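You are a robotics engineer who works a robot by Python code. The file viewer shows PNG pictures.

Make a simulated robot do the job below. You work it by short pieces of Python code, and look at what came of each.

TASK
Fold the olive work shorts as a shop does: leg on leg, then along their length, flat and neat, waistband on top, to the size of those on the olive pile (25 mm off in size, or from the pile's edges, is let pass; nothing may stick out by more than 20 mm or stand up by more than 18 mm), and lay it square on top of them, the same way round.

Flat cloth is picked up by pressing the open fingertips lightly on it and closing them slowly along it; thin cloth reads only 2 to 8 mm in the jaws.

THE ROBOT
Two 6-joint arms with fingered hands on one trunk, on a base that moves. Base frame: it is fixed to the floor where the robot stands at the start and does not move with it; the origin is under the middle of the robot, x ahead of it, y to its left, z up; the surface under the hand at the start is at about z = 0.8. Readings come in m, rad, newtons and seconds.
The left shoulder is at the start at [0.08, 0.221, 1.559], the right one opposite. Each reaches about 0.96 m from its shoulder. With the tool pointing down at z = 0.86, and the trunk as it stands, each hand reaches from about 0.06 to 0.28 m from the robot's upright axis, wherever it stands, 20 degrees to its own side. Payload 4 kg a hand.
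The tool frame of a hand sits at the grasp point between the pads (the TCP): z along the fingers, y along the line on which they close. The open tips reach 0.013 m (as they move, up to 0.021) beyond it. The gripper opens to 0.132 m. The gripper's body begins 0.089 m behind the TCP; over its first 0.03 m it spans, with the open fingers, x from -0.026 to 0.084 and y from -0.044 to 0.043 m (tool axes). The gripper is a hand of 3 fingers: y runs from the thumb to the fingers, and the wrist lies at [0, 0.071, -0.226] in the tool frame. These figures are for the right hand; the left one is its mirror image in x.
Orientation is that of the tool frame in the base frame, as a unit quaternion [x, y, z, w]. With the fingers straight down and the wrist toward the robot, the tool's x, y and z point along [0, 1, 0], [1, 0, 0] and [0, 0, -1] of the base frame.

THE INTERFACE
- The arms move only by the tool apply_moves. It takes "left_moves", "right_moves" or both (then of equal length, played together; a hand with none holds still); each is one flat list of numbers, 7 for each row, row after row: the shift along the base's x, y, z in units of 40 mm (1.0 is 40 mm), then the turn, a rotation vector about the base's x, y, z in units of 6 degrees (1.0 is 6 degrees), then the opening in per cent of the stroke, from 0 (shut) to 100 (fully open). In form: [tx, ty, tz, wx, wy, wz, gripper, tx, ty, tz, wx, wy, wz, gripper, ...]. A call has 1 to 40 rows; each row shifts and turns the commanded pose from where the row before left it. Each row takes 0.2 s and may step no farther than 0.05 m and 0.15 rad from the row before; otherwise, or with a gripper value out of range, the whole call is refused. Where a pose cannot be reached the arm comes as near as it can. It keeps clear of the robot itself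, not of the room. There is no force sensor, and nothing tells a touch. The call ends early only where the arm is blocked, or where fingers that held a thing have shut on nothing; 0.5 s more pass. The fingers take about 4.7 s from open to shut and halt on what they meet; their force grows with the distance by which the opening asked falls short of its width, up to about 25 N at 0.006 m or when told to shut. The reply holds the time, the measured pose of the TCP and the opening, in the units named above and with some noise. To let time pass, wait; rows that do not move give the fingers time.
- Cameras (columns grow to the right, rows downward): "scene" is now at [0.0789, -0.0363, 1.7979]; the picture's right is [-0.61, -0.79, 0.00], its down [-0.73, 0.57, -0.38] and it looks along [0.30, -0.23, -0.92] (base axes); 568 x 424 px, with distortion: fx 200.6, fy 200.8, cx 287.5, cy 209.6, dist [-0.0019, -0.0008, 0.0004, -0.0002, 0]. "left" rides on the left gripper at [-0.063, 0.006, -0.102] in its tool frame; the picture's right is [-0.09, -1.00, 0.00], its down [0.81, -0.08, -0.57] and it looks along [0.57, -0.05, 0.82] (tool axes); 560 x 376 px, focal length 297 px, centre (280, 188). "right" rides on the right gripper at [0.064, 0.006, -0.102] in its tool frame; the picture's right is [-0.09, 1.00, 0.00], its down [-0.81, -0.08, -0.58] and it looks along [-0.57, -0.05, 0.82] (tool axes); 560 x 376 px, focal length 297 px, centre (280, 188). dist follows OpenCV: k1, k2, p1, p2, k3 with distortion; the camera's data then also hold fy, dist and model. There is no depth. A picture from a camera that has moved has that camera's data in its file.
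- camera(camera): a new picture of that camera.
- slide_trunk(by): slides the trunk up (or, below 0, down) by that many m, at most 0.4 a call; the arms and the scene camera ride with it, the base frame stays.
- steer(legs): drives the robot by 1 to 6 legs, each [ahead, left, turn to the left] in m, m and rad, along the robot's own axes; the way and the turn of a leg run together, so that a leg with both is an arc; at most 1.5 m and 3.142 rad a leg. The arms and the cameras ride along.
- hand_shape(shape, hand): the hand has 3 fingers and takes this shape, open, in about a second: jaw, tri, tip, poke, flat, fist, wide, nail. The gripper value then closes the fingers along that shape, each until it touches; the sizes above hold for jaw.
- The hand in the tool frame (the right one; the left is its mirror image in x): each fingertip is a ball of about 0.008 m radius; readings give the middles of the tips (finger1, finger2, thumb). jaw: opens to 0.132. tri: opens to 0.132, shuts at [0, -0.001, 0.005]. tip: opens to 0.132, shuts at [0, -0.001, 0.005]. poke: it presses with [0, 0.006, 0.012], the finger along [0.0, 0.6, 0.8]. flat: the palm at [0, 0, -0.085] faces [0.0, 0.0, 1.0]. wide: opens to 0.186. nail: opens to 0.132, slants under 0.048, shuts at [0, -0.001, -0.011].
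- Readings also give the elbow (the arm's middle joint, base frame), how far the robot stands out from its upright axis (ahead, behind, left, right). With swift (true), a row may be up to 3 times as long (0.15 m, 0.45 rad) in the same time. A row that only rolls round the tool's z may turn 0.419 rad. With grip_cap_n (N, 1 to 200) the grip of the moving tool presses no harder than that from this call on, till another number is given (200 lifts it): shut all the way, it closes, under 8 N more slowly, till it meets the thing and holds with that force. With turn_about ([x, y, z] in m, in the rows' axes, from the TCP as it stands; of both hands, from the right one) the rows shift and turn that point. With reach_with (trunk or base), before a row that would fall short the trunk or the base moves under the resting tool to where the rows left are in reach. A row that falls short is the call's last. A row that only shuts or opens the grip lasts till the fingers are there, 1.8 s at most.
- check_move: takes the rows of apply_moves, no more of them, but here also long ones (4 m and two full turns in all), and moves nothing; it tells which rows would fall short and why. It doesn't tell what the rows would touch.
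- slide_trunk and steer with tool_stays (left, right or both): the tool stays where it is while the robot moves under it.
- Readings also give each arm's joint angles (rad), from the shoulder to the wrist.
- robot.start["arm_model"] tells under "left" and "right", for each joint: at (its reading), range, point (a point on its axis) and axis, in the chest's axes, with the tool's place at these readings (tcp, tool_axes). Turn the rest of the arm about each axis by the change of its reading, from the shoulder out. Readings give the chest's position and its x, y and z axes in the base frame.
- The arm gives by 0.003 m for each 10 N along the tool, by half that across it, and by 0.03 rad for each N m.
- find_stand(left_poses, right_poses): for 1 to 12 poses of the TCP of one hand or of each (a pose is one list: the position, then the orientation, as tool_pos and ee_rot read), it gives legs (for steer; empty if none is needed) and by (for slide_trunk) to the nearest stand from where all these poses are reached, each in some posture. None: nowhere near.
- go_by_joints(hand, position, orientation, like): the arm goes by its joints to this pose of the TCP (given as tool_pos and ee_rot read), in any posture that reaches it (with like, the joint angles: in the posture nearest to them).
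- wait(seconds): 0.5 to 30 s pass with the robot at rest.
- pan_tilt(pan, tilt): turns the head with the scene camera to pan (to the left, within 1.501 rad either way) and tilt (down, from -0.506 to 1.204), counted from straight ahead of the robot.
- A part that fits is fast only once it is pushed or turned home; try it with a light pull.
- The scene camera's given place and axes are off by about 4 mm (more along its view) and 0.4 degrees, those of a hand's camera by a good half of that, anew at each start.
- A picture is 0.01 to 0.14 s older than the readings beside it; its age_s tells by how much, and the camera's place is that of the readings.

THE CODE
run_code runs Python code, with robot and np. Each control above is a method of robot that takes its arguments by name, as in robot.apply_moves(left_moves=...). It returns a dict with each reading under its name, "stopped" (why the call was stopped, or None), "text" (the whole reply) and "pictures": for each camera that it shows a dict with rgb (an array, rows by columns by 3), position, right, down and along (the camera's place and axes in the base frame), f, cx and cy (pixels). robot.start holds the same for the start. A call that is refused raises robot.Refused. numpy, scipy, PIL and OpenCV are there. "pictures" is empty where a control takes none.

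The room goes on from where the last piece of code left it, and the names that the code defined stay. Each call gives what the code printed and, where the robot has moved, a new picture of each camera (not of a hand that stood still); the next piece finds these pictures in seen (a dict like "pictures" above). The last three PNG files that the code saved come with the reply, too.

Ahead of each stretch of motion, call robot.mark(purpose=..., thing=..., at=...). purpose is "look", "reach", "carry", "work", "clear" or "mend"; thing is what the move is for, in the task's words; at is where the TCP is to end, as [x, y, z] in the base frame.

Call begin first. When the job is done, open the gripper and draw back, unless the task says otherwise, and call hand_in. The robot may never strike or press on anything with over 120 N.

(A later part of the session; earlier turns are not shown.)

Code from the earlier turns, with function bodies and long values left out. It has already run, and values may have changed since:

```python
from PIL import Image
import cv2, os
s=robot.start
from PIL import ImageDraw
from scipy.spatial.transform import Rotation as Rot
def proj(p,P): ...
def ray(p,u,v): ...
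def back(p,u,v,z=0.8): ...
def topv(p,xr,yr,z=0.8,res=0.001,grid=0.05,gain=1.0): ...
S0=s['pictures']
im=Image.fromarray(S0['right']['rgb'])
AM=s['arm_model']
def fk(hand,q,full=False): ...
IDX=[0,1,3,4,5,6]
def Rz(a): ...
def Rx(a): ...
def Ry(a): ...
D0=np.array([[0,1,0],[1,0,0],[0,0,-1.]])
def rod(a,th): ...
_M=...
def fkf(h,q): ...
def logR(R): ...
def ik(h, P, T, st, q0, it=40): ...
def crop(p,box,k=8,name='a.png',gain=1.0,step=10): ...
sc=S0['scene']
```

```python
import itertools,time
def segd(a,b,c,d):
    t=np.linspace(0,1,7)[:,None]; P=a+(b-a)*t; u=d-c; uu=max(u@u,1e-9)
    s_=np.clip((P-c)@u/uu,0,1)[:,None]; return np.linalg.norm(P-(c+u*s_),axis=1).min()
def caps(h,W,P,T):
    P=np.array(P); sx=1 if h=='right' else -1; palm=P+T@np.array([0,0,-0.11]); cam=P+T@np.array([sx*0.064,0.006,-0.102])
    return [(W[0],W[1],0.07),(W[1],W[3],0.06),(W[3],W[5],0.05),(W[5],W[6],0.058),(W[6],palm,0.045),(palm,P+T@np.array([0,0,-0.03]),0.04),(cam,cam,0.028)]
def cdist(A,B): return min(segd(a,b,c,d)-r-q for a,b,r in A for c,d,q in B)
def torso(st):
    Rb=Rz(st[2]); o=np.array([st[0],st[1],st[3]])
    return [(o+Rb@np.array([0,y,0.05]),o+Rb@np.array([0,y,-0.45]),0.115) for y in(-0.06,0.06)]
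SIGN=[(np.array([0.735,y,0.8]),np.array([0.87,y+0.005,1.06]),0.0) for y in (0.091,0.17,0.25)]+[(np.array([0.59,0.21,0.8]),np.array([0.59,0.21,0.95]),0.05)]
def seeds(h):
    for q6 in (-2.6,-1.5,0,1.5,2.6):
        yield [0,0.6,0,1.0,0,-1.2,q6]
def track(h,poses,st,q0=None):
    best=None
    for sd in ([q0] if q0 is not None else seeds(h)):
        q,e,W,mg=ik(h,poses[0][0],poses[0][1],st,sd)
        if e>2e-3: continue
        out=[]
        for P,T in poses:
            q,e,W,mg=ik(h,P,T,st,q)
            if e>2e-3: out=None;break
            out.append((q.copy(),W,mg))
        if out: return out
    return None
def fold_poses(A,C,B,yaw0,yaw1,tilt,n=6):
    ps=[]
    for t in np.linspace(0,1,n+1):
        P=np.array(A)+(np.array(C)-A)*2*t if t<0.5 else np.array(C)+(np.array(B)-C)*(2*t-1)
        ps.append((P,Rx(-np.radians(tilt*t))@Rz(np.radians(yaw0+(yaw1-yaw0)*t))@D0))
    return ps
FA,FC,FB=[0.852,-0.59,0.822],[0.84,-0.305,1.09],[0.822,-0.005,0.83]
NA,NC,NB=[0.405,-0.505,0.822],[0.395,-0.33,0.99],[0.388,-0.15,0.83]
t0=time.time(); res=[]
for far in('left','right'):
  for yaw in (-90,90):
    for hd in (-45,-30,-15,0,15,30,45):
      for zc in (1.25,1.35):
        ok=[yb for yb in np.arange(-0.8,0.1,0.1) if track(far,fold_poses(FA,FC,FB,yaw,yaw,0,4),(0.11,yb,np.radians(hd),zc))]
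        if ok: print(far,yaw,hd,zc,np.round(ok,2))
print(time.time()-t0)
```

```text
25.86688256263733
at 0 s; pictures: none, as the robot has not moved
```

```python
def one(h,P,T,st):
    for sd in seeds(h):
        q,e,W,mg=ik(h,P,T,st,sd,25)
        if e<2e-3: return q,W,mg
    return None
t0=time.time()
for name,PF,PN in(('grasp',FA,NA),('release',FB,NB)):
  print(name)
  for far,hds in(('left',(-40,-20,0)),('right',(0,20,40))):
    near='right' if far=='left' else 'left'
    for hd in hds:
      for zc in (1.33,):
        for yb in np.arange(-0.7,0.01,0.1):
            st=(0.11,yb,np.radians(hd),zc)
            f=[y for y in (-150,-120,-90,-60,60,90,120,150) if one(far,PF,Rz(np.radians(y))@D0,st)]
            if not f: continue
            n=[y for y in (-150,-120,-90,-60,60,90,120,150) if one(near,PN,Rz(np.radians(y))@D0,st)]
            print(' ',far,hd,zc,round(yb,2),'far',f,'near',n)
print(time.time()-t0)
```

```text
grasp
  left -40 1.33 -0.7 far [-150, -120, -90, 90, 120, 150] near [-150, -120, -90, -60, 120, 150]
  left -40 1.33 -0.6 far [-150, -120, -90, 60, 90, 120, 150] near [-150, -120, -90, -60, 120, 150]
  left -40 1.33 -0.5 far [-150, -120, -90, 60, 90, 120, 150] near [-120, -90, -60, 120, 150]
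  left -40 1.33 -0.4 far [-150, -120, -90, 60, 90, 120] near [-150, -120, -90, 120, 150]
  left -40 1.33 -0.3 far [-150, 90, 120, 150] near [-150, -120, -90, 90, 120, 150]
  left -20 1.33 -0.7 far [-150, -120, -90, -60, 60, 90, 120, 150] near [-150, -90, -60, 150]
  left -20 1.33 -0.6 far [-150, -120, -90, 60, 90, 120, 150] near [-150, -120, -90, -60, 150]
  left -20 1.33 -0.5 far [-150, -120, 60, 90, 120] near [-150, -120, -90, -60, 150]
  left -20 1.33 -0.4 far [90, 120] near [-150, -120, -90, 120, 150]
  left 0 1.33 -0.7 far [-150, -120, 90, 120, 150] near [-150, -90, -60, 150]
  left 0 1.33 -0.6 far [-150, 120, 150] near [-150, -90, -60, 150]
  left 0 1.33 -0.5 far [150] near [-150, -120, -90, -60, 150]
  right 0 1.33 -0.6 far [-150, -120, 150] near [-150, 90, 120]
  right 0 1.33 -0.5 far [-150, -120, -90, 120, 150] near [-150, 60, 90, 120, 150]
  right 0 1.33 -0.4 far [-150, -120, -90, 120, 150] near [-150, 60, 90, 150]
  right 0 1.33 -0.3 far [-150, -120, 90, 120, 150] near [-150, 60, 90, 150]
  right 0 1.33 -0.2 far [-150, 120, 150] near [-150, 60, 90, 120, 150]
  right 0 1.33 -0.1 far [120, 150] near [60, 90, 120, 150]
  right 20 1.33 -0.7 far [-120, -90, 120, 150] near [-150, -120, 90, 120, 150]
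  right 20 1.33 -0.6 far [-150, -120, -90, -60, 90, 120, 150] near [-150, -120, 90, 120]
  right 20 1.33 -0.5 far [-150, -120, -90, -60, 60, 90, 120, 150] near [-150, 60, 90, 120, 150]
  right 20 1.33 -0.4 far [-150, -120, -90, -60, 60, 90, 120, 150] near [-150, 60, 90, 120, 150]
  right 20 1.33 -0.3 far [-150, -120, -90, -60, 60, 90, 120, 150] near [-150, 60, 90, 150]
  right 20 1.33 -0.2 far [-150, -120, -90, 60, 90, 120, 150] near [-150, -120, 60, 90, 150]
  right 20 1.33 -0.1 far [-150, 90, 120] near [90, 120, 150]
  right 20 1.33 -0.0 far [120] near []
  right 40 1.33 -0.7 far [-150, -120, -90, -60, 90, 120, 150] near [-150, -120, 90, 120, 150]
  right 40 1.33 -0.6 far [-150, -120, -90, -60, 90, 120, 150] near [-150, -120, 90, 120, 150]
  right 40 1.33 -0.5 far [-150, -120, -90, 90, 120, 150] near [-150, -120, 60, 90, 120]
  right 40 1.33 -0.4 far [-150, -120, -90, 90, 120, 150] near [-150, -120, 60, 90, 120, 150]
  right 40 1.33 -0.3 far [-150, -120, -90, 60, 90, 120, 150] near [-150, -120, 60, 90, 120, 150]
  right 40 1.33 -0.2 far [-150, -120, -90, -60, 60, 90, 120] near [-150, 60, 90, 150]
  right 40 1.33 -0.1 far [-150, -120, 60, 90, 120] near []
  right 40 1.33 -0.0 far [120, 150] near []
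release
  left -40 1.33 -0.6 far [-150, -120, -90] near []
  left -40 1.33 -0.5 far [-150, -120, -90, -60, 120, 150] near [-150, -90, -60]
  left -40 1.33 -0.4 far [-120, -90, -60, 90, 120, 150] near [-150, -120, -90, -60, 120, 150]
  left -40 1.33 -0.3 far [-150, -120, -90, -60, 120, 150] near [-150, -120, -90, -60, 150]
  left -40 1.33 -0.2 far [-150, -120, -90, 90, 120, 150] near [-150, -120, -90, -60, 120, 150]
  left -40 1.33 -0.1 far [-150, -120, -90, 90, 120, 150] near [-120, -90, 120, 150]
  left -40 1.33 -0.0 far [-150, -120, -90, 90, 120, 150] near [-150, -120, -90, 120, 150]
  left -20 1.33 -0.6 far [-150, -120, -90] near [-120]
  left -20 1.33 -0.5 far [-120, -90, -60, 120, 150] near [-150, -90, -60, 150]
  left -20 1.33 -0.4 far [-150, -120, -90, -60, 90, 120, 150] near [-150, -90, -60, 150]
  left -20 1.33 -0.3 far [-150, -120, -90, -60, 90, 120, 150] near [-150, -90, -60, 150]
  left -20 1.33 -0.2 far [-150, -120, -90, 90, 120, 150] near [-150, -120, -90, -60, 150]
  left -20 1.33 -0.1 far [-150, -120, -90, 60, 90, 120, 150] near [-120, -90, -60, 150]
  left -20 1.33 -0.0 far [-150, -120, -90, 60, 90, 120, 150] near [-150, -120, -90, 120, 150]
  left 0 1.33 -0.5 far [-150, -120, -90, 150] near [-150, -120, -90, -60, 120, 150]
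  left 0 1.33 -0.4 far [-150, -120, -90, 120, 150] near [-150, -120, -90, -60, 150]
  left 0 1.33 -0.3 far [-150, -120, -90, -60, 90, 120, 150] near [-150, -90, -60, 150]
  left 0 1.33 -0.2 far [-150, -120, -90, 60, 90, 120, 150] near [-150, -90, -60, 150]
  left 0 1.33 -0.1 far [-150, -120, -90, 90, 120, 150] near [-150, -120, -90, -60, 150]
  left 0 1.33 -0.0 far [-150, -120, 90, 120, 150] near [-150, -120, -90, 120, 150]
  right 0 1.33 -0.1 far [-120, 150] near [-150, 60, 90, 150]
  right 0 1.33 -0.0 far [-150, -120, -90, 120, 150] near [-150, 60, 90, 150]
  right 20 1.33 -0.3 far [-150, -120] near [-150, -120, 90, 120, 150]
  right 20 1.33 -0.2 far [-120, -90, 150] near [-150, 60, 90, 120]
  right 20 1.33 -0.1 far [-120, -90, -60, 90, 120, 150] near [-150, 60, 90, 120, 150]
  right 20 1.33 -0.0 far [-150, -120, -90, -60, 90, 120, 150] near [-150, 60, 90, 150]
  right 40 1.33 -0.4 far [-150, -120] near [-150, -120, -90, 120, 150]
  right 40 1.33 -0.3 far [-150, -120, -90, -60, 120, 150] near [-150, -120, 90, 120, 150]
  right 40 1.33 -0.2 far [-120, -90, -60, 90, 120, 150] near [-150, -120, 90, 120]
  right 40 1.33 -0.1 far [-150, -120, -90, -60, 120, 150] near [-150, -120, 60, 90, 120, 150]
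  right 40 1.33 -0.0 far [-150, -120, -90, 90, 120, 150] near [-150, 60, 90, 120, 150]
34.77177977561951
at 0 s; pictures: none, as the robot has not moved
```

```python
def ori(yaw,tx=0,ty=0): return Ry(np.radians(ty))@Rx(-np.radians(tx))@Rz(np.radians(yaw))@D0
def evalplan(hd,yb,zc,d,yf,yn,xb=0.11,tilt=20,verbose=False):
    # key poses: grasp, mid, top1 | top2, mid, release, sweep
    F=[[0.855,-0.593,0.822],[0.85,-0.45,0.97],[0.845,-0.305-d/2,1.085],[0.84,-0.305+d/2,1.085],[0.835,-0.16,0.96],[0.828,-0.045,0.83],[0.826,0.0,0.83]]
    N=[[0.40,-0.503,0.822],[0.398,-0.46,0.90],[0.395,-0.33-d/2,0.97],[0.39,-0.33+d/2,0.97],[0.388,-0.21,0.90],[0.386,-0.18,0.83],[0.384,-0.135,0.83]]
    tl=np.array([0,0.2,0.4,0.4,0.8,1,1])*tilt
    qF=qN=None; m=dict(jf=9,jn=9,aa=9,tor=9,sign=9,el=9)
    for i in range(7):
        st=(xb,yb+(d if i>=3 else 0),np.radians(hd),zc)
        out={}
        for h,P,T,q0 in(('right',F[i],ori(yf,tl[i]),qF),('left',N[i],ori(yn,tl[i]),qN)):
            r=None
            for sd in([q0] if q0 is not None else seeds(h)):
                q,e,W,mg=ik(h,P,T,st,sd,30)
                if e<2e-3: r=(q,W,mg,caps(h,W,P,T));break
            if r is None: return 'fail %s %d'%(h,i)
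            out[h]=r
        qF,qN=out['right'][0],out['left'][0]
        m['jf']=min(m['jf'],out['right'][2]);m['jn']=min(m['jn'],out['left'][2])
        m['aa']=min(m['aa'],cdist(out['right'][3],out['left'][3]))
        m['tor']=min(m['tor'],cdist(out['left'][3][2:],torso(st)),cdist([( (out['left'][1][1]+out['left'][1][3])/2,out['left'][1][3],0.055)],torso(st)))
        m['sign']=min(m['sign'],cdist(out['right'][3],SIGN),cdist(out['left'][3],SIGN))
        if verbose: print(i,np.round(qF,2),np.round(qN,2),{k:round(v,3) for k,v in m.items()})
    m.pop('el'); return {k:round(float(v),3) for k,v in m.items()}
t0=time.time()
for d in (0,0.16):
  for hd in (10,20,30):
    for zc in (1.28,1.36):
      for yb in (-0.4,-0.33,-0.26,-0.19):
        r=evalplan(hd,yb,zc,d,-100,95)
        if isinstance(r,dict): print(d,hd,zc,yb,r)
print(time.time()-t0)
```

```text
0.16 20 1.36 -0.33 {'jf': 0.006, 'jn': 0.351, 'aa': 0.01, 'tor': -0.037, 'sign': 0.005}
0.16 30 1.36 -0.4 {'jf': 0.0, 'jn': 0.259, 'aa': 0.031, 'tor': -0.032, 'sign': 0.005}
1.7559411525726318
at 0 s; pictures: none, as the robot has not moved
```

```python
def evalplan(hd,yb,zc,d,yf,yn,xb=0.11,tilt=20,verbose=False,tyf=-25,tyn=0,dh=0):
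    F=[[0.855,-0.593,0.822],[0.85,-0.47,0.97],[0.845,-0.305-d/2,1.085],[0.84,-0.305+d/2,1.085],[0.835,-0.16,0.96],[0.828,-0.045,0.83],[0.826,-0.005,0.83]]
    N=[[0.40,-0.503,0.822],[0.398,-0.46,0.90],[0.395,-0.33-d/2,0.97],[0.39,-0.33+d/2,0.97],[0.388,-0.21,0.90],[0.386,-0.18,0.83],[0.384,-0.135,0.83]]
    tl=np.array([0,0.2,0.4,0.4,0.8,1,1])*tilt; ty=np.array([0,0.6,1,1,0.9,0.6,0.6])
    qF=qN=None; m=dict(jf=9,jn=9,aa=9,tor=9,sign=9,elb=9)
    for i in range(7):
        st=(xb,yb+(d if i>=3 else 0),np.radians(hd),zc)
        out={}
        for h,P,T,q0 in(('right',F[i],ori(yf,tl[i],ty[i]*tyf),qF),('left',N[i],ori(yn,tl[i],ty[i]*tyn),qN)):
            r=None
            for sd in([q0] if q0 is not None else seeds(h)):
                q,e,W,mg=ik(h,P,T,st,sd,30)
                if e<2e-3: r=(q,W,mg,caps(h,W,P,T));break
            if r is None: return 'fail %s %d'%(h,i)
            out[h]=r
        qF,qN=out['right'][0],out['left'][0]
        if verbose: m={k:9 for k in m}
        m['jf']=min(m['jf'],out['right'][2]);m['jn']=min(m['jn'],out['left'][2]); m['elb']=min(m['elb'],qF[3])
        m['aa']=min(m['aa'],cdist(out['right'][3],out['left'][3]))
        m['tor']=min(m['tor'],cdist(out['left'][3][2:],torso(st)),cdist([( (out['left'][1][1]+out['left'][1][3])/2,out['left'][1][3],0.055)],torso(st)))
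        m['sign']=min(m['sign'],cdist(out['right'][3],SIGN),cdist(out['left'][3],SIGN))
        if verbose: print(i,np.round(qF,2),np.round(qN,2),{k:round(float(v),3) for k,v in m.items()},'elbN',np.round(out['left'][1][3],2))
    return {k:round(float(v),3) for k,v in m.items()}
t0=time.time()
for d in (0,0.16):
  for hd in (0,10,20,30):
    for zc in (1.28,1.36):
      for yb in (-0.47,-0.4,-0.33,-0.26,-0.19):
        r=evalplan(hd,yb,zc,d,-105,95)
        if isinstance(r,dict): print(d,hd,zc,yb,r)
print(time.time()-t0)
```

```text
0 10 1.28 -0.19 {'jf': 0.165, 'jn': 0.122, 'aa': -0.088, 'tor': -0.046, 'sign': 0.016, 'elb': 0.632}
0 20 1.28 -0.26 {'jf': 0.141, 'jn': 0.149, 'aa': -0.068, 'tor': -0.051, 'sign': 0.016, 'elb': 0.707}
0 20 1.28 -0.19 {'jf': 0.089, 'jn': 0.224, 'aa': -0.091, 'tor': -0.061, 'sign': 0.016, 'elb': 0.838}
0 20 1.36 -0.19 {'jf': 0.238, 'jn': 0.342, 'aa': -0.072, 'tor': -0.061, 'sign': 0.016, 'elb': 0.428}
0 30 1.28 -0.33 {'jf': 0.126, 'jn': 0.0, 'aa': -0.038, 'tor': -0.052, 'sign': 0.016, 'elb': 0.607}
0 30 1.28 -0.26 {'jf': 0.068, 'jn': 0.153, 'aa': -0.072, 'tor': -0.066, 'sign': 0.016, 'elb': 1.037}
0 30 1.28 -0.19 {'jf': 0.022, 'jn': 0.247, 'aa': -0.101, 'tor': -0.078, 'sign': 0.016, 'elb': 0.93}
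0 30 1.36 -0.26 {'jf': 0.227, 'jn': 0.285, 'aa': -0.063, 'tor': -0.066, 'sign': 0.016, 'elb': 0.781}
0 30 1.36 -0.19 {'jf': 0.176, 'jn': 0.374, 'aa': -0.078, 'tor': -0.078, 'sign': 0.016, 'elb': 0.615}
0.16 0 1.28 -0.33 {'jf': 0.177, 'jn': 0.049, 'aa': 0.001, 'tor': -0.014, 'sign': 0.016, 'elb': 0.212}
0.16 0 1.28 -0.26 {'jf': 0.241, 'jn': 0.14, 'aa': -0.039, 'tor': -0.025, 'sign': 0.016, 'elb': 0.557}
0.16 10 1.28 -0.33 {'jf': 0.213, 'jn': 0.148, 'aa': -0.009, 'tor': -0.026, 'sign': 0.016, 'elb': 0.86}
0.16 10 1.28 -0.26 {'jf': 0.158, 'jn': 0.193, 'aa': -0.053, 'tor': -0.037, 'sign': 0.016, 'elb': 0.876}
0.16 10 1.28 -0.19 {'jf': 0.115, 'jn': 0.162, 'aa': -0.088, 'tor': -0.046, 'sign': 0.016, 'elb': 0.632}
0.16 10 1.36 -0.33 {'jf': 0.365, 'jn': 0.254, 'aa': -0.003, 'tor': -0.023, 'sign': 0.016, 'elb': 0.492}
0.16 10 1.36 -0.26 {'jf': 0.307, 'jn': 0.299, 'aa': -0.042, 'tor': -0.037, 'sign': 0.016, 'elb': 0.517}
0.16 20 1.28 -0.4 {'jf': 0.195, 'jn': 0.071, 'aa': 0.018, 'tor': -0.022, 'sign': 0.016, 'elb': 0.834}
0.16 20 1.28 -0.33 {'jf': 0.132, 'jn': 0.162, 'aa': -0.024, 'tor': -0.039, 'sign': 0.016, 'elb': 1.138}
0.16 20 1.28 -0.26 {'jf': 0.083, 'jn': 0.25, 'aa': -0.068, 'tor': -0.051, 'sign': 0.016, 'elb': 1.046}
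0.16 20 1.28 -0.19 {'jf': 0.045, 'jn': 0.221, 'aa': -0.093, 'tor': -0.061, 'sign': 0.016, 'elb': 0.838}
0.16 20 1.36 -0.4 {'jf': 0.358, 'jn': 0.242, 'aa': 0.022, 'tor': -0.021, 'sign': 0.016, 'elb': 0.432}
0.16 20 1.36 -0.33 {'jf': 0.295, 'jn': 0.351, 'aa': -0.018, 'tor': -0.037, 'sign': 0.016, 'elb': 0.913}
0.16 20 1.36 -0.26 {'jf': 0.239, 'jn': 0.36, 'aa': -0.056, 'tor': -0.051, 'sign': 0.016, 'elb': 0.787}
0.16 20 1.36 -0.19 {'jf': 0.19, 'jn': 0.307, 'aa': -0.084, 'tor': -0.061, 'sign': 0.016, 'elb': 0.428}
0.16 30 1.28 -0.4 {'jf': 0.117, 'jn': 0.073, 'aa': 0.008, 'tor': -0.036, 'sign': 0.016, 'elb': 1.12}
0.16 30 1.28 -0.33 {'jf': 0.06, 'jn': 0.166, 'aa': -0.038, 'tor': -0.052, 'sign': 0.016, 'elb': 1.278}
0.16 30 1.28 -0.26 {'jf': 0.017, 'jn': 0.261, 'aa': -0.072, 'tor': -0.066, 'sign': 0.016, 'elb': 1.14}
0.16 30 1.36 -0.47 {'jf': 0.176, 'jn': 0.147, 'aa': 0.047, 'tor': -0.016, 'sign': 0.016, 'elb': 0.211}
0.16 30 1.36 -0.4 {'jf': 0.29, 'jn': 0.259, 'aa': 0.009, 'tor': -0.032, 'sign': 0.016, 'elb': 0.889}
0.16 30 1.36 -0.33 {'jf': 0.231, 'jn': 0.357, 'aa': -0.034, 'tor': -0.052, 'sign': 0.016, 'elb': 1.076}
0.16 30 1.36 -0.26 {'jf': 0.177, 'jn': 0.424, 'aa': -0.063, 'tor': -0.066, 'sign': 0.016, 'elb': 0.91}
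0.16 30 1.36 -0.19 {'jf': 0.131, 'jn': 0.374, 'aa': -0.084, 'tor': -0.078, 'sign': 0.016, 'elb': 0.615}
5.331799507141113
at 0 s; pictures: none, as the robot has not moved
```

```python
def evalplan(hd,yb,zc,d,yf,yn,xb=0.11,tilt=20,verbose=False,tyf=-20,tyn=0,tiltn=30):
    F=[[0.855,-0.593,0.822],[0.85,-0.52,0.92],[0.845,-0.315-d/2,1.01],[0.84,-0.315+d/2,1.01],[0.835,-0.13,0.92],[0.828,-0.045,0.83],[0.826,-0.005,0.83]]
    N=[[0.40,-0.503,0.822],[0.398,-0.48,0.86],[0.395,-0.34-d/2,0.90],[0.39,-0.34+d/2,0.90],[0.388,-0.20,0.86],[0.386,-0.18,0.83],[0.384,-0.135,0.83]]
    tl=np.array([0,0.2,0.4,0.4,0.8,1,1]); ty=np.array([0,0.6,1,1,1,0.9,0.9])
    qF=qN=None; m=dict(jf=9,jn=9,aa=9,tor=9,sign=9,elb=9)
    for i in range(7):
        st=(xb,yb+(d if i>=3 else 0),np.radians(hd),zc)
        out={}
        for h,P,T,q0 in(('right',F[i],ori(yf,tl[i]*tilt,ty[i]*tyf),qF),('left',N[i],ori(yn,tl[i]*tiltn,ty[i]*tyn),qN)):
            r=None
            for sd in([q0] if q0 is not None else seeds(h)):
                q,e,W,mg=ik(h,P,T,st,sd,30)
                if e<2e-3: r=(q,W,mg,caps(h,W,P,T));break
            if r is None: return 'fail %s %d'%(h,i)
            out[h]=r
        qF,qN=out['right'][0],out['left'][0]
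        if verbose: m={k:9 for k in m}
        m['jf']=min(m['jf'],out['right'][2]);m['jn']=min(m['jn'],out['left'][2]); m['elb']=min(m['elb'],qF[3])
        m['aa']=min(m['aa'],cdist(out['right'][3],out['left'][3]))
        m['tor']=min(m['tor'],cdist(out['left'][3][2:],torso(st)),cdist([( (out['left'][1][1]+out['left'][1][3])/2,out['left'][1][3],0.055)],torso(st)))
        m['sign']=min(m['sign'],cdist(out['right'][3],SIGN),cdist(out['left'][3],SIGN))
        if verbose: print(i,np.round(qF,2),np.round(qN,2),{k:round(float(v),3) for k,v in m.items()},'elbN',np.round(out['left'][1][3],2))
    return {k:round(float(v),3) for k,v in m.items()}
for yf,tilt in((-100,20),(100,10)):
 for d in (0.23,):
  for hd in (10,20,30):
    for zc in (1.28,1.36):
      for yb in (-0.55,-0.5,-0.45,-0.4):
        r=evalplan(hd,yb,zc,d,yf,95,tilt=tilt)
        if isinstance(r,dict): print(yf,d,hd,zc,yb,r)
```

```text
-100 0.23 10 1.28 -0.45 {'jf': 0.327, 'jn': 0.111, 'aa': 0.056, 'tor': -0.004, 'sign': 0.016, 'elb': 0.59}
-100 0.23 10 1.28 -0.4 {'jf': 0.274, 'jn': 0.181, 'aa': 0.031, 'tor': -0.01, 'sign': 0.016, 'elb': 0.899}
-100 0.23 10 1.36 -0.4 {'jf': 0.434, 'jn': 0.333, 'aa': 0.036, 'tor': -0.01, 'sign': 0.016, 'elb': 0.565}
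-100 0.23 20 1.28 -0.5 {'jf': 0.302, 'jn': 0.13, 'aa': 0.072, 'tor': -0.002, 'sign': 0.016, 'elb': 0.681}
-100 0.23 20 1.28 -0.45 {'jf': 0.246, 'jn': 0.214, 'aa': 0.047, 'tor': -0.01, 'sign': 0.016, 'elb': 0.971}
-100 0.23 20 1.28 -0.4 {'jf': 0.197, 'jn': 0.281, 'aa': 0.022, 'tor': -0.022, 'sign': 0.016, 'elb': 1.166}
-100 0.23 20 1.36 -0.45 {'jf': 0.415, 'jn': 0.363, 'aa': 0.051, 'tor': -0.01, 'sign': 0.016, 'elb': 0.684}
-100 0.23 20 1.36 -0.4 {'jf': 0.365, 'jn': 0.425, 'aa': 0.025, 'tor': -0.021, 'sign': 0.016, 'elb': 0.944}
-100 0.23 30 1.28 -0.55 {'jf': 0.282, 'jn': 0.016, 'aa': 0.086, 'tor': 0.0, 'sign': 0.016, 'elb': 0.739}
-100 0.23 30 1.28 -0.5 {'jf': 0.225, 'jn': 0.148, 'aa': 0.063, 'tor': -0.009, 'sign': 0.016, 'elb': 1.022}
-100 0.23 30 1.28 -0.45 {'jf': 0.174, 'jn': 0.272, 'aa': 0.039, 'tor': -0.022, 'sign': 0.016, 'elb': 1.219}
-100 0.23 30 1.28 -0.4 {'jf': 0.128, 'jn': 0.349, 'aa': 0.013, 'tor': -0.036, 'sign': 0.016, 'elb': 1.337}
-100 0.23 30 1.36 -0.5 {'jf': 0.401, 'jn': 0.218, 'aa': 0.066, 'tor': -0.009, 'sign': 0.016, 'elb': 0.757}
-100 0.23 30 1.36 -0.45 {'jf': 0.351, 'jn': 0.366, 'aa': 0.039, 'tor': -0.021, 'sign': 0.016, 'elb': 1.008}
-100 0.23 30 1.36 -0.4 {'jf': 0.303, 'jn': 0.516, 'aa': 0.014, 'tor': -0.032, 'sign': 0.016, 'elb': 1.142}
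100 0.23 20 1.28 -0.4 {'jf': 0.012, 'jn': 0.281, 'aa': -0.023, 'tor': -0.022, 'sign': 0.012, 'elb': 0.523}
100 0.23 30 1.36 -0.4 {'jf': 0.092, 'jn': 0.516, 'aa': -0.019, 'tor': -0.032, 'sign': 0.012, 'elb': 0.591}
at 0 s; pictures: none, as the robot has not moved
```

```python
from scipy.spatial.transform import Slerp
LAST={'r':s}
def pose(h,r=None):
    r=r or LAST['r']; return np.array(r[h+'_tool_pos'],float),Rot.from_quat(r[h+'_ee_rot']).as_matrix()
def ease(t): return t*t*(3-2*t)*0.6+0.4*t
def seg(P0,T0,g0,P1,T1,g1,n,e=True):
    rv=Rot.from_matrix(T1@T0.T).as_rotvec(); out=[]
    for i in range(1,n+1):
        t=ease(i/n) if e else i/n
        out.append((np.array(P0)+(np.array(P1)-P0)*t,Rot.from_rotvec(rv*t).as_matrix()@T0,g0+(g1-g0)*i/n))
    return out
def rows(P0,T0,path):
    out=[]; P,T=np.array(P0),T0
    for Q,U,g in path:
        d=np.array(Q)-P; w=Rot.from_matrix(U@T.T).as_rotvec()
        out+=list(d/0.04)+list(np.degrees(w)/6)+[float(np.clip(g,0,100))]; P,T=np.array(Q),U
    return [float(x) for x in out]
def stat(rw):
    a=np.array(rw).reshape(-1,7); return len(a),round(np.linalg.norm(a[:,:3],axis=1).max()*0.04,4),round(np.radians(np.linalg.norm(a[:,3:6],axis=1).max()*6),3)
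def show(r,keys=('tool_pos','ee_rot','grip_width','fingertips','joint angles')):
    LAST['r']=r
    print('stopped',r.get('stopped'),'clock',r.get('clock'),'base',r.get('robot x, y, heading'),'chest',r.get('chest position'))
    for h in('left','right'):
        print(h,*[r.get(h+'_'+k) for k in keys])
def stance(r=None):
    r=r or LAST['r']; b=r['robot x, y, heading']; return (b[0],b[1],b[2],r['chest position'][2])
PL,TL=pose('left'); PR,TR=pose('right')
pl=seg(PL,TL,100,[0.34,-0.07,0.97],ori(75),100,13)
pr=seg(PR,TR,100,[0.62,-0.31,1.03],ori(-70,0,-15),100,13)
rl,rr=rows(PL,TL,pl),rows(PR,TR,pr); print(stat(rl),stat(rr))
for zc in(1.56,1.33):
    for h,p in(('left',pl),('right',pr)):
        o=one(h,p[-1][0],p[-1][1],(0,0,0,zc)); print(zc,h,None if o is None else (np.round(o[0],2),round(o[2],2)))
c=robot.check_move(left_moves=rl,right_moves=rr); print(c['text'])
c=robot.camera(camera='left'); print(c['text'])
```

```text
(13, np.float64(0.0225), np.float64(0.131)) (13, np.float64(0.0125), np.float64(0.124))
1.56 left (array([-0.68, -0.07,  0.  ,  1.79,  0.64, -1.43,  1.99]), np.float64(0.58))
1.56 right (array([ 0.3 ,  0.41,  0.  ,  1.34,  0.65, -1.91,  1.01]), np.float64(0.1))
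1.33 left (array([-0.68,  0.17,  0.  ,  2.24,  0.7 , -1.98,  2.42]), np.float64(0.02))
1.33 right None
left hand would fall short: row 2, 3, 4, 5 (row 2: joint 5 at its end (1 is at the shoulder); short by 0.014 m and 0.07 rad; another posture of the arm reaches the last pose; with reach_with the robot looks for a place from which the rows are in reach)
right hand would fall short: row 2, 3, 4, 5, 6, 7, 8 (row 2: joint 5 at its end (1 is at the shoulder); short by 0.008 m and 0.07 rad; another posture of the arm reaches the last pose; with reach_with the robot looks for a place from which the rows are in reach)
left fingertips at the last pose, as now bent (base frame): [[0.37, -0.001, 0.965], [0.347, 0.005, 0.965], [0.32, -0.142, 0.965]]
right fingertips at the last pose, as now bent (base frame): [[0.655, -0.375, 1.035], [0.633, -0.383, 1.029], [0.595, -0.239, 1.019]]
taken
at 0 s; pictures: scene
```

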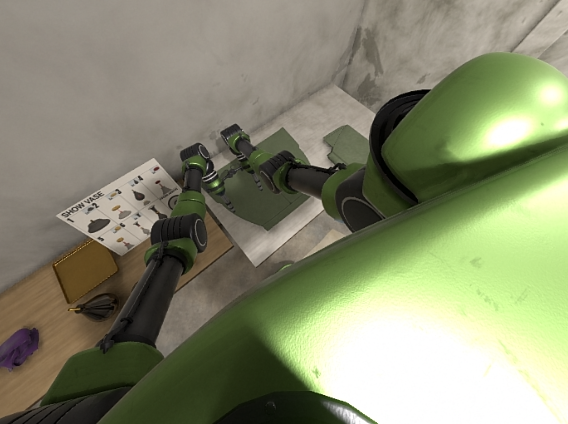

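```python
def fkw(h,q,st):
    p,R,pts,axs=fkf(h,q); Rb=Rz(st[2]); o=np.array([st[0],st[1],st[3]])
    return Rb@(p+np.array([0.0025,0,0]))+o,Rb@R
def jpath(h,P1,T1,g0,g1,n,qseed=None,r=None,st=None,via=None):
    r=r or LAST['r']; st=st or stance(r); q0=np.array(r[h+'_joint angles'],float); P0,T0=pose(h,r)
    q1,e,W,mg=ik(h,P1,T1,st,q0 if qseed is None else qseed,80); assert e<2e-3,(h,e,q1)
    Pm,Tm=fkw(h,q0,st); dP=P0-Pm; dR=Rot.from_matrix(T0@Tm.T).as_rotvec(); out=[]
    for i in range(1,n+1):
        t=ease(i/n); q=q0+(q1-q0)*t
        if via is not None: q=q+np.array(via)*np.sin(np.pi*t)
        P,T=fkw(h,q,st); out.append((P+dP*(1-t),Rot.from_rotvec(dR*(1-t)).as_matrix()@T,g0+(g1-g0)*i/n))
    return out,q1
tl=([0.35,-0.07,0.96],ori(80,0,-8)); tr=([0.67,-0.31,1.01],ori(-72,0,-28))
for h,t in(('left',tl),('right',tr)):
    for zc in(1.56,1.33):
        o=one(h,t[0],t[1],(0,0,0,zc)); print(zc,h,None if o is None else (np.round(o[0],2),round(o[2],2)))
pl,q=jpath('left',*tl,100,100,14); pr,q=jpath('right',*tr,100,100,14)
print(np.round([p[0] for p in pl],3)[::2],np.round([p[0] for p in pr],3)[::2])
rl,rr=rows(PL,TL,pl),rows(PR,TR,pr); print(stat(rl),stat(rr))
c=robot.check_move(left_moves=rl,right_moves=rr); print(c['text'])
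```

```text
1.56 left (array([-0.72, -0.13,  0.  ,  1.82,  0.53, -1.24,  2.01]), np.float64(0.75))
1.33 left (array([-0.72,  0.1 ,  0.  ,  2.3 ,  0.52, -1.86,  2.36]), np.float64(0.14))
1.56 right (array([ 0.3 ,  0.41,  0.  ,  1.25,  0.69, -1.64,  0.84]), np.float64(0.37))
1.33 right None
[[ 0.562 -0.057  0.98 ]
 [ 0.552 -0.063  0.959]
 [ 0.53  -0.068  0.939]
 [ 0.493 -0.07   0.928]
 [ 0.446 -0.071  0.929]
 [ 0.399 -0.07   0.939]
 [ 0.362 -0.07   0.954]] [[ 0.604 -0.224  0.943]
 [ 0.618 -0.233  0.944]
 [ 0.635 -0.246  0.948]
 [ 0.651 -0.263  0.958]
 [ 0.662 -0.281  0.973]
 [ 0.668 -0.296  0.99 ]
 [ 0.67  -0.307  1.005]]
(14, np.float64(0.0246), np.float64(0.137)) (14, np.float64(0.0129), np.float64(0.126))
every row is in reach
left fingertips at the last pose, as now bent (base frame): [[0.374, 0.001, 0.958], [0.35, 0.006, 0.955], [0.336, -0.143, 0.954]]
right fingertips at the last pose, as now bent (base frame): [[0.701, -0.376, 1.022], [0.681, -0.384, 1.011], [0.65, -0.238, 0.995]]
at 0 s; pictures: scene
```

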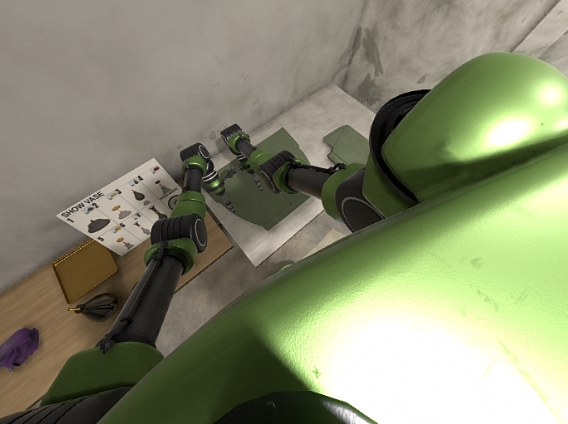

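```python
tl=([0.35,-0.07,1.15],ori(85,0,-3)); tr=([0.66,-0.30,1.17],ori(-78,0,-28))
for h,t in(('left',tl),('right',tr)):
    o=one(h,t[0],t[1],(0,0,0,1.56)); print(h,None if o is None else (np.round(o[0],2),round(o[2],2)))
pl,q=jpath('left',*tl,100,100,15); pr,q=jpath('right',*tr,100,100,15)
print(np.round([p[0] for p in pl],3)[::2],np.round([p[0] for p in pr],3)[::2])
rl,rr=rows(PL,TL,pl),rows(PR,TR,pr); print(stat(rl),stat(rr))
c=robot.check_move(left_moves=rl,right_moves=rr); print(c['text'])
```

```text
left (array([-0.7 ,  0.05,  0.  ,  2.21,  0.54, -1.76,  2.4 ]), np.float64(0.25))
right (array([ 0.3 ,  0.44,  0.  ,  1.66,  0.79, -1.91,  1.24]), np.float64(0.1))
[[ 0.566 -0.057  0.989]
 [ 0.568 -0.063  0.995]
 [ 0.558 -0.068  1.01 ]
 [ 0.531 -0.073  1.034]
 [ 0.487 -0.074  1.065]
 [ 0.434 -0.074  1.098]
 [ 0.384 -0.072  1.128]
 [ 0.35  -0.07   1.15 ]] [[ 0.607 -0.224  0.948]
 [ 0.63  -0.234  0.965]
 [ 0.653 -0.248  0.992]
 [ 0.671 -0.265  1.029]
 [ 0.679 -0.281  1.071]
 [ 0.677 -0.292  1.112]
 [ 0.668 -0.298  1.147]
 [ 0.66  -0.3    1.17 ]]
(15, np.float64(0.0314), np.float64(0.138)) (15, np.float64(0.0229), np.float64(0.131))
every row is in reach
left fingertips at the last pose, as now bent (base frame): [[0.368, 0.003, 1.146], [0.344, 0.005, 1.145], [0.343, -0.144, 1.145]]
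right fingertips at the last pose, as now bent (base frame): [[0.685, -0.369, 1.178], [0.664, -0.374, 1.167], [0.647, -0.226, 1.159]]
at 0 s; pictures: scene
```

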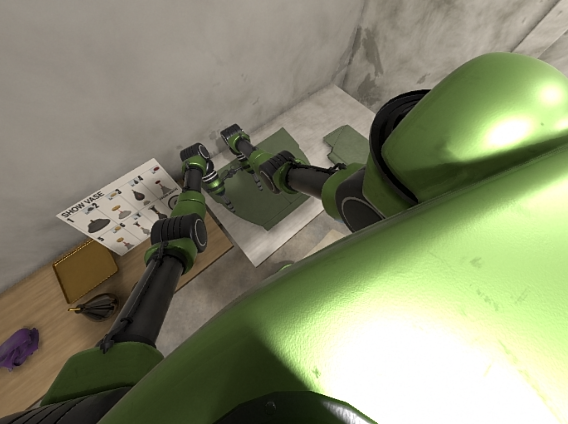

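```python
robot.mark(purpose='reach',thing='olive work shorts (right leg corners)',at=[0.66,-0.30,1.17])
r=robot.apply_moves(left_moves=rl,right_moves=rr); show(r); print(r['text']); print(r['pictures'].keys())
```

```text
stopped None clock 4.2 base [0.0002, -0.0001, 0.001] chest [0.0017, -0.0007, 1.5606]
left [0.3493, -0.0696, 1.1497] [0.044, 0.999, 0.001, 0.028] 0.132 [[-0.0127, 0.0745, 0.005], [0.0114, 0.0745, 0.005], [0.0002, -0.0742, 0.0045]] [-0.698, 0.042, 0.0, 2.218, 0.532, -1.751, 2.396]
right [0.6586, -0.2998, 1.1702] [0.965, 0.1, 0.24, 0.027] 0.132 [[0.0125, 0.0739, 0.0052], [-0.0115, 0.0739, 0.0048], [-0.0001, -0.075, 0.0036]] [0.295, 0.435, 0.0, 1.669, 0.791, -1.909, 1.246]
clock: 4.2
left_tool_pos: [0.3493, -0.0696, 1.1497]
left_ee_rot: [0.044, 0.999, 0.001, 0.028]
left_grip_width: 0.132
left_shape: jaw
left_fingertips: [[-0.0127, 0.0745, 0.005], [0.0114, 0.0745, 0.005], [0.0002, -0.0742, 0.0045]]
left_joint angles: [-0.698, 0.042, 0.0, 2.218, 0.532, -1.751, 2.396]
left_elbow: [0.121, 0.187, 1.186]
right_tool_pos: [0.6586, -0.2998, 1.1702]
right_ee_rot: [0.965, 0.1, 0.24, 0.027]
right_grip_width: 0.132
right_shape: jaw
right_fingertips: [[0.0125, 0.0739, 0.0052], [-0.0115, 0.0739, 0.0048], [-0.0001, -0.075, 0.0036]]
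right_joint angles: [0.295, 0.435, 0.0, 1.669, 0.791, -1.909, 1.246]
right_elbow: [0.264, -0.277, 1.235]
left joints allow a turn about the tool's z of: [0.349, -0.698]
right joints allow a turn about the tool's z of: [1.745, -0.175]
trunk travel left (down, up): [-0.811, 0.029]
robot x, y, heading: [0.0002, -0.0001, 0.001]
stands out: [0.7, 0.29, 0.32, 0.43]
chest position: [0.0017, -0.0007, 1.5606]
chest axes: [[1.0, 0.0, -0.0011], [0.0, 1.0, 0.0004], [0.0011, -0.0004, 1.0]]
head pan, tilt: [-0.661, 1.178]
dict_keys([])
at 4 s; pictures: scene, right, left
```

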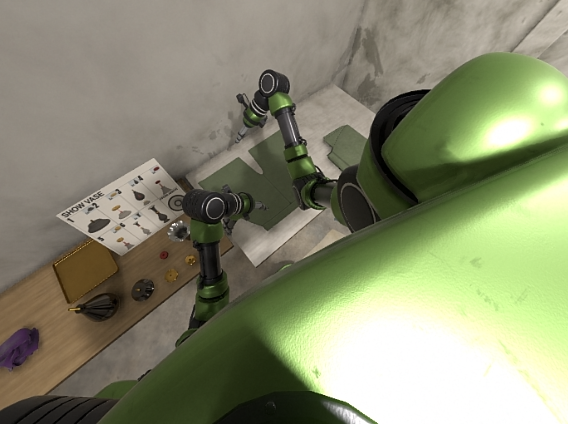

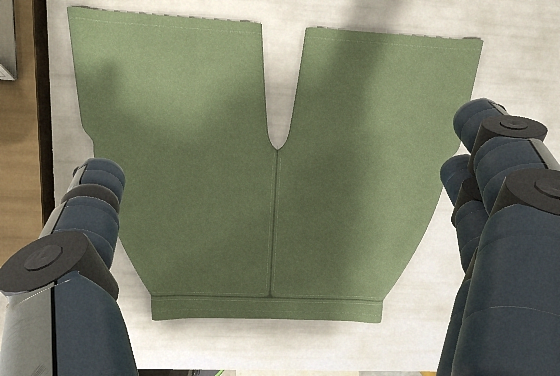

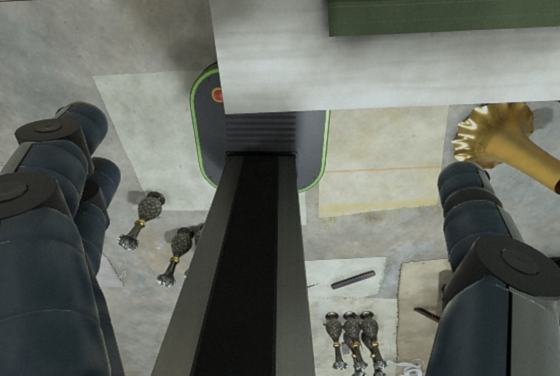

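```python
S1=dict(seen)
topv(S1['left'],(-1.6,0.9),(-1.7,1.0),z=0.0,res=0.002,grid=0.1,gain=1.2).save('a.png')
Image.fromarray(S1['left']['rgb']).resize((1400,940),Image.LANCZOS).save('b.png')
topv(S1['right'],(0.25,0.95),(-0.75,0.1),z=0.81,res=0.0006).save('c.png')
```

```text
at 4 s; pictures: a.png, b.png, c.png
```

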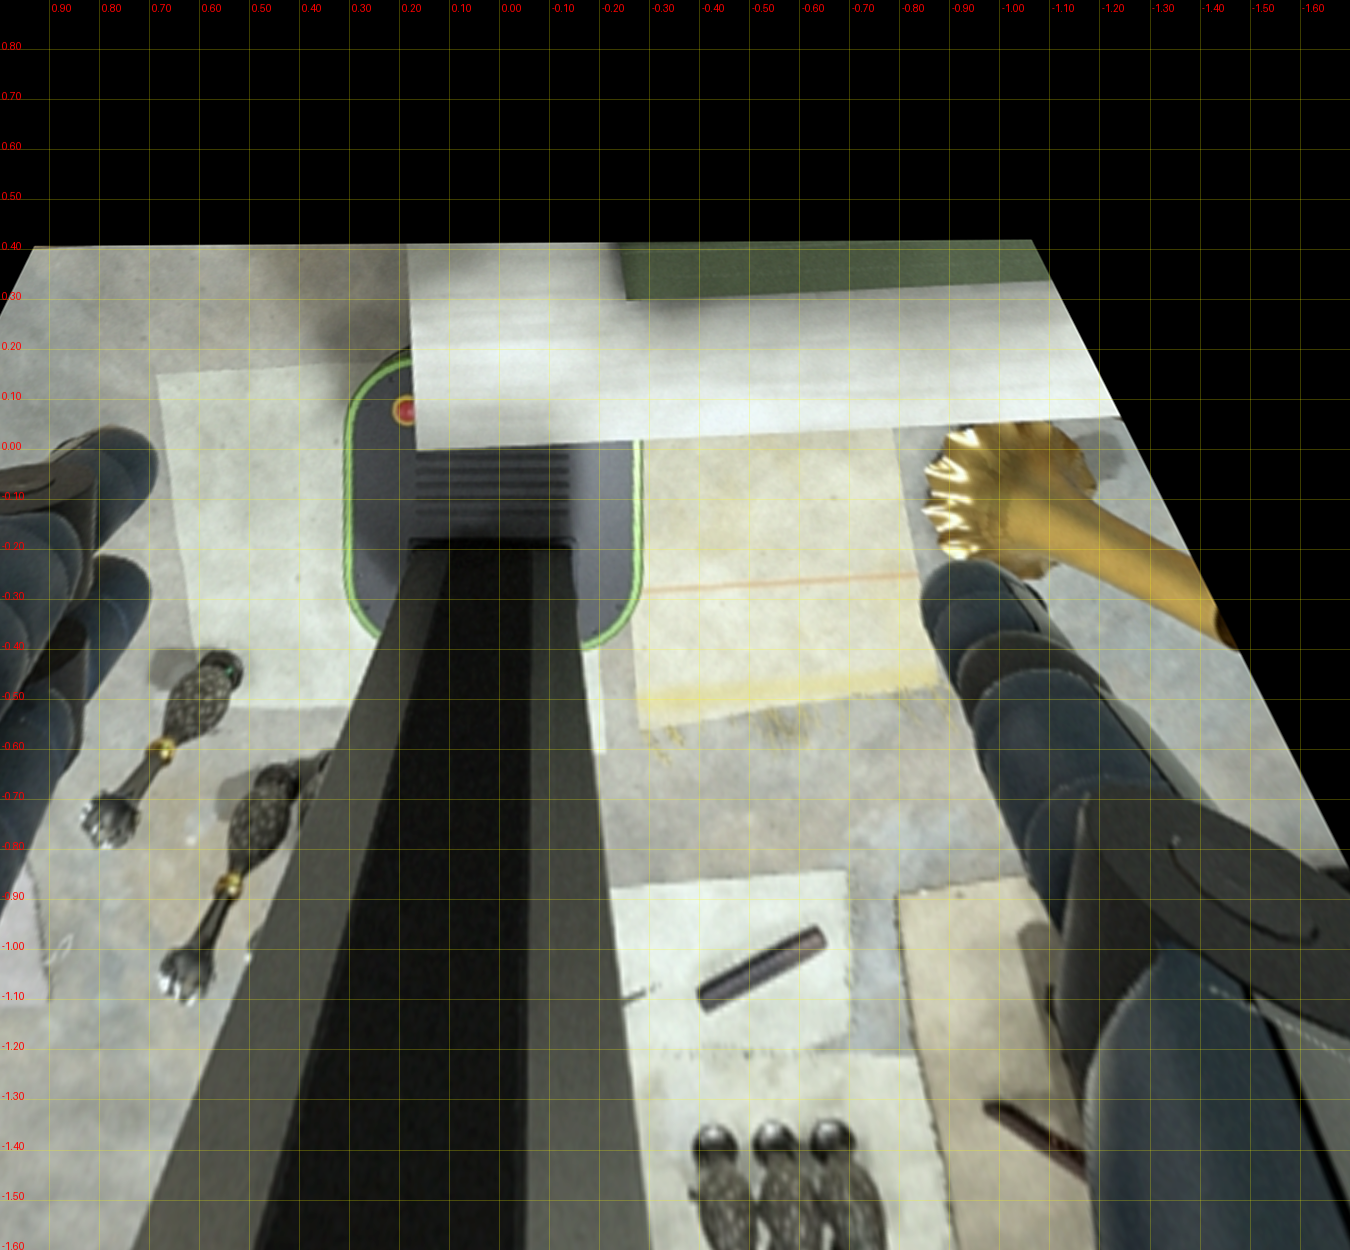

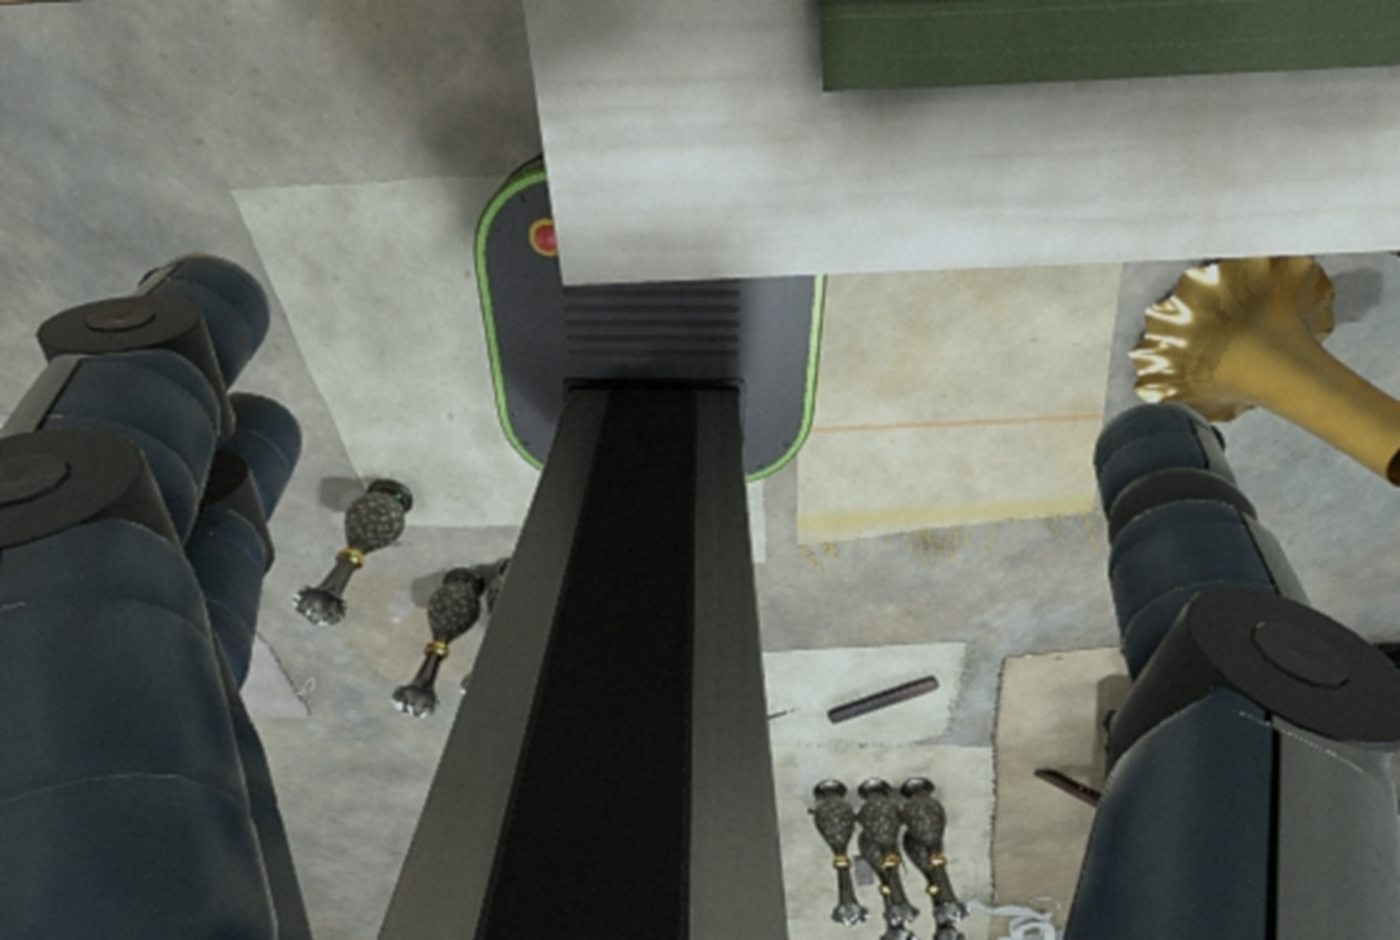

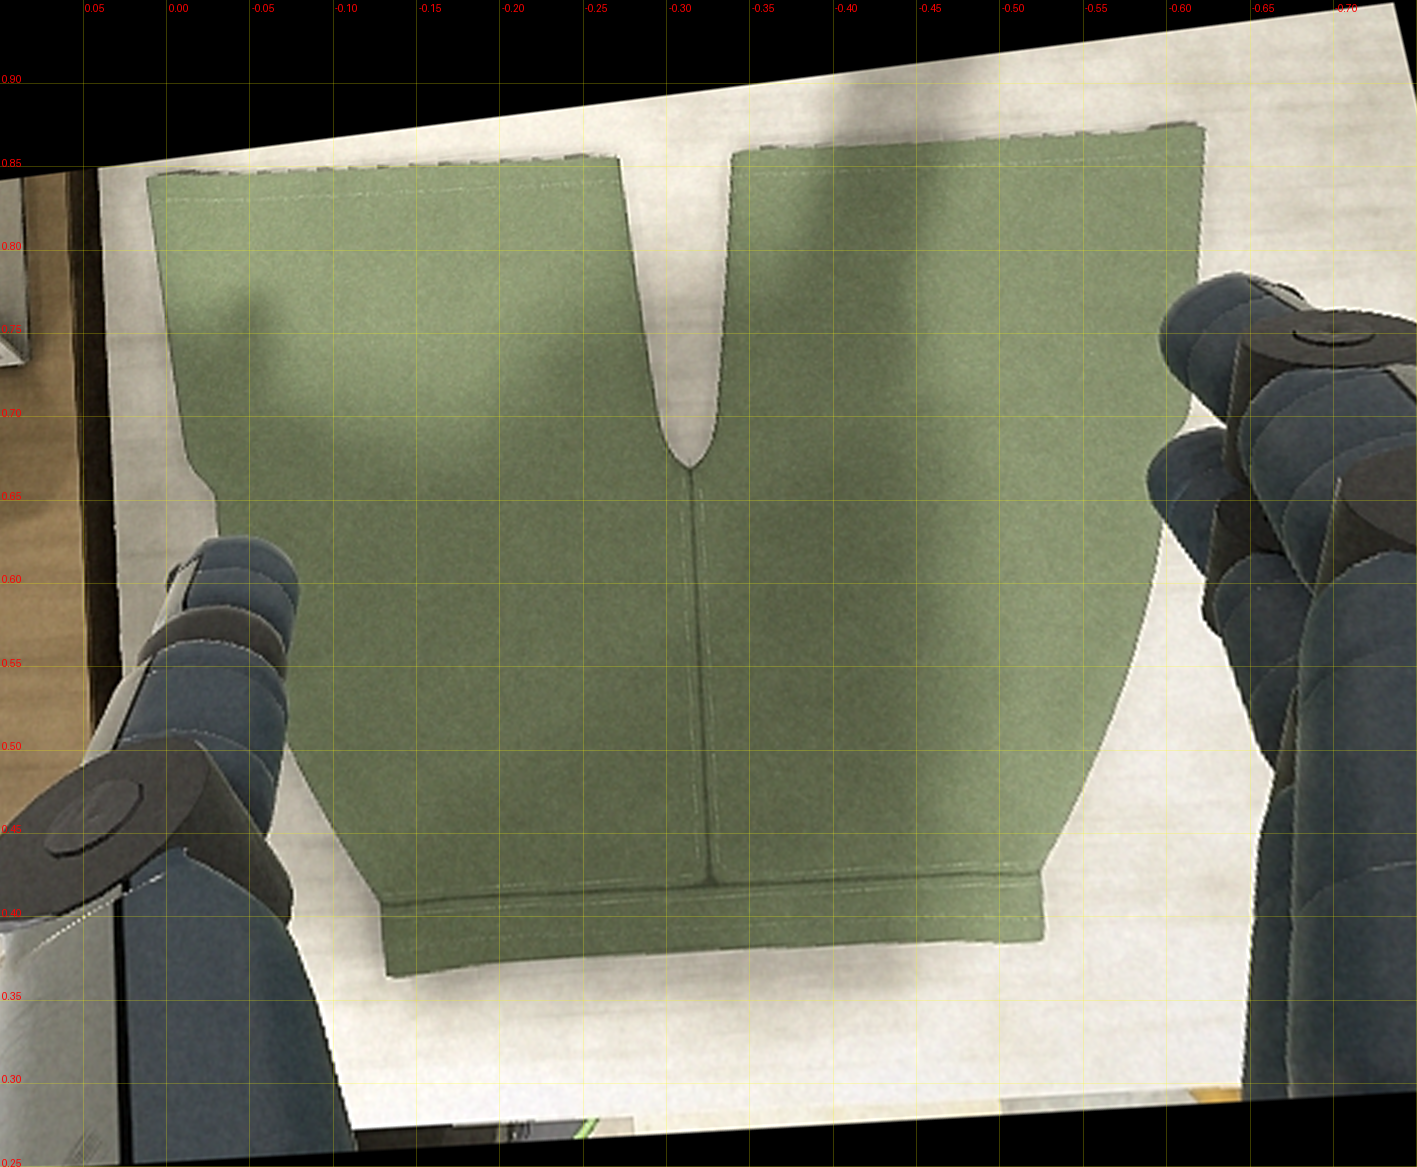

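```python
def gray(I): return cv2.cvtColor(np.array(I),cv2.COLOR_RGB2GRAY).astype(np.float32)
def match(pa,pb,c,hw=0.025,zs=(0.795,0.80,0.805,0.81,0.815,0.82),res=0.0005):
    out=[]
    for z in zs:
        A=gray(topv(pa,(c[0]-hw,c[0]+hw),(c[1]-hw,c[1]+hw),z,res,0)); m=0.02
        B=gray(topv(pb,(c[0]-hw-m,c[0]+hw+m),(c[1]-hw-m,c[1]+hw+m),z,res,0))
        A=cv2.GaussianBlur(A,(0,0),2);B=cv2.GaussianBlur(B,(0,0),2)
        R=cv2.matchTemplate(B,A,cv2.TM_CCOEFF_NORMED); i,j=np.unravel_index(R.argmax(),R.shape)
        out.append((z,round((m/res-i)*res*1000,1),round((m/res-j)*res*1000,1),round(float(R.max()),2)))
    return out
print('crotch',match(S0['right'],S1['right'],(0.675,-0.315)))
print('Rwaist',match(S0['right'],S1['right'],(0.405,-0.525),0.03))
print('Lwaist',match(S1['left'],S1['right'],(0.38,-0.135),0.02))
print('Lnotch',match(S0['left'],S1['right'],(0.665,-0.02),0.025))
crop(S1['right'],(440,20,510,70),16,'a.png')
crop(S1['right'],(340,280,410,340),16,'b.png')
crop(S1['left'],(310,0,400,60),14,'c.png',1.5)
```

```text
crotch [(0.795, np.float64(-2.5), np.float64(3.5), 0.98), (0.8, np.float64(-1.0), np.float64(0.5), 0.98), (0.805, np.float64(0.0), np.float64(-2.5), 0.98), (0.81, np.float64(1.5), np.float64(-5.5), 0.98), (0.815, np.float64(2.5), np.float64(-8.5), 0.98), (0.82, np.float64(4.0), np.float64(-11.5), 0.98)]
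Rwaist [(0.795, np.float64(5.0), np.float64(11.5), 0.97), (0.8, np.float64(4.5), np.float64(6.5), 0.98), (0.805, np.float64(3.5), np.float64(1.5), 0.98), (0.81, np.float64(2.0), np.float64(-3.5), 0.98), (0.815, np.float64(0.5), np.float64(-9.0), 0.98), (0.82, np.float64(-0.5), np.float64(-14.0), 0.98)]
Lwaist [(0.795, np.float64(-12.5), np.float64(7.5), 0.96), (0.8, np.float64(-10.0), np.float64(5.0), 0.96), (0.805, np.float64(-7.0), np.float64(2.5), 0.96), (0.81, np.float64(-4.5), np.float64(0.0), 0.96), (0.815, np.float64(-1.5), np.float64(-2.0), 0.96), (0.82, np.float64(1.0), np.float64(-4.5), 0.96)]
Lnotch [(0.795, np.float64(-1.0), np.float64(4.0), 0.98), (0.8, np.float64(1.0), np.float64(3.0), 0.98), (0.805, np.float64(2.0), np.float64(1.5), 0.98), (0.81, np.float64(4.0), np.float64(0.5), 0.98), (0.815, np.float64(5.5), np.float64(-0.5), 0.98), (0.82, np.float64(8.5), np.float64(-1.0), 0.98)]
at 4 s; pictures: a.png, b.png, c.png
```

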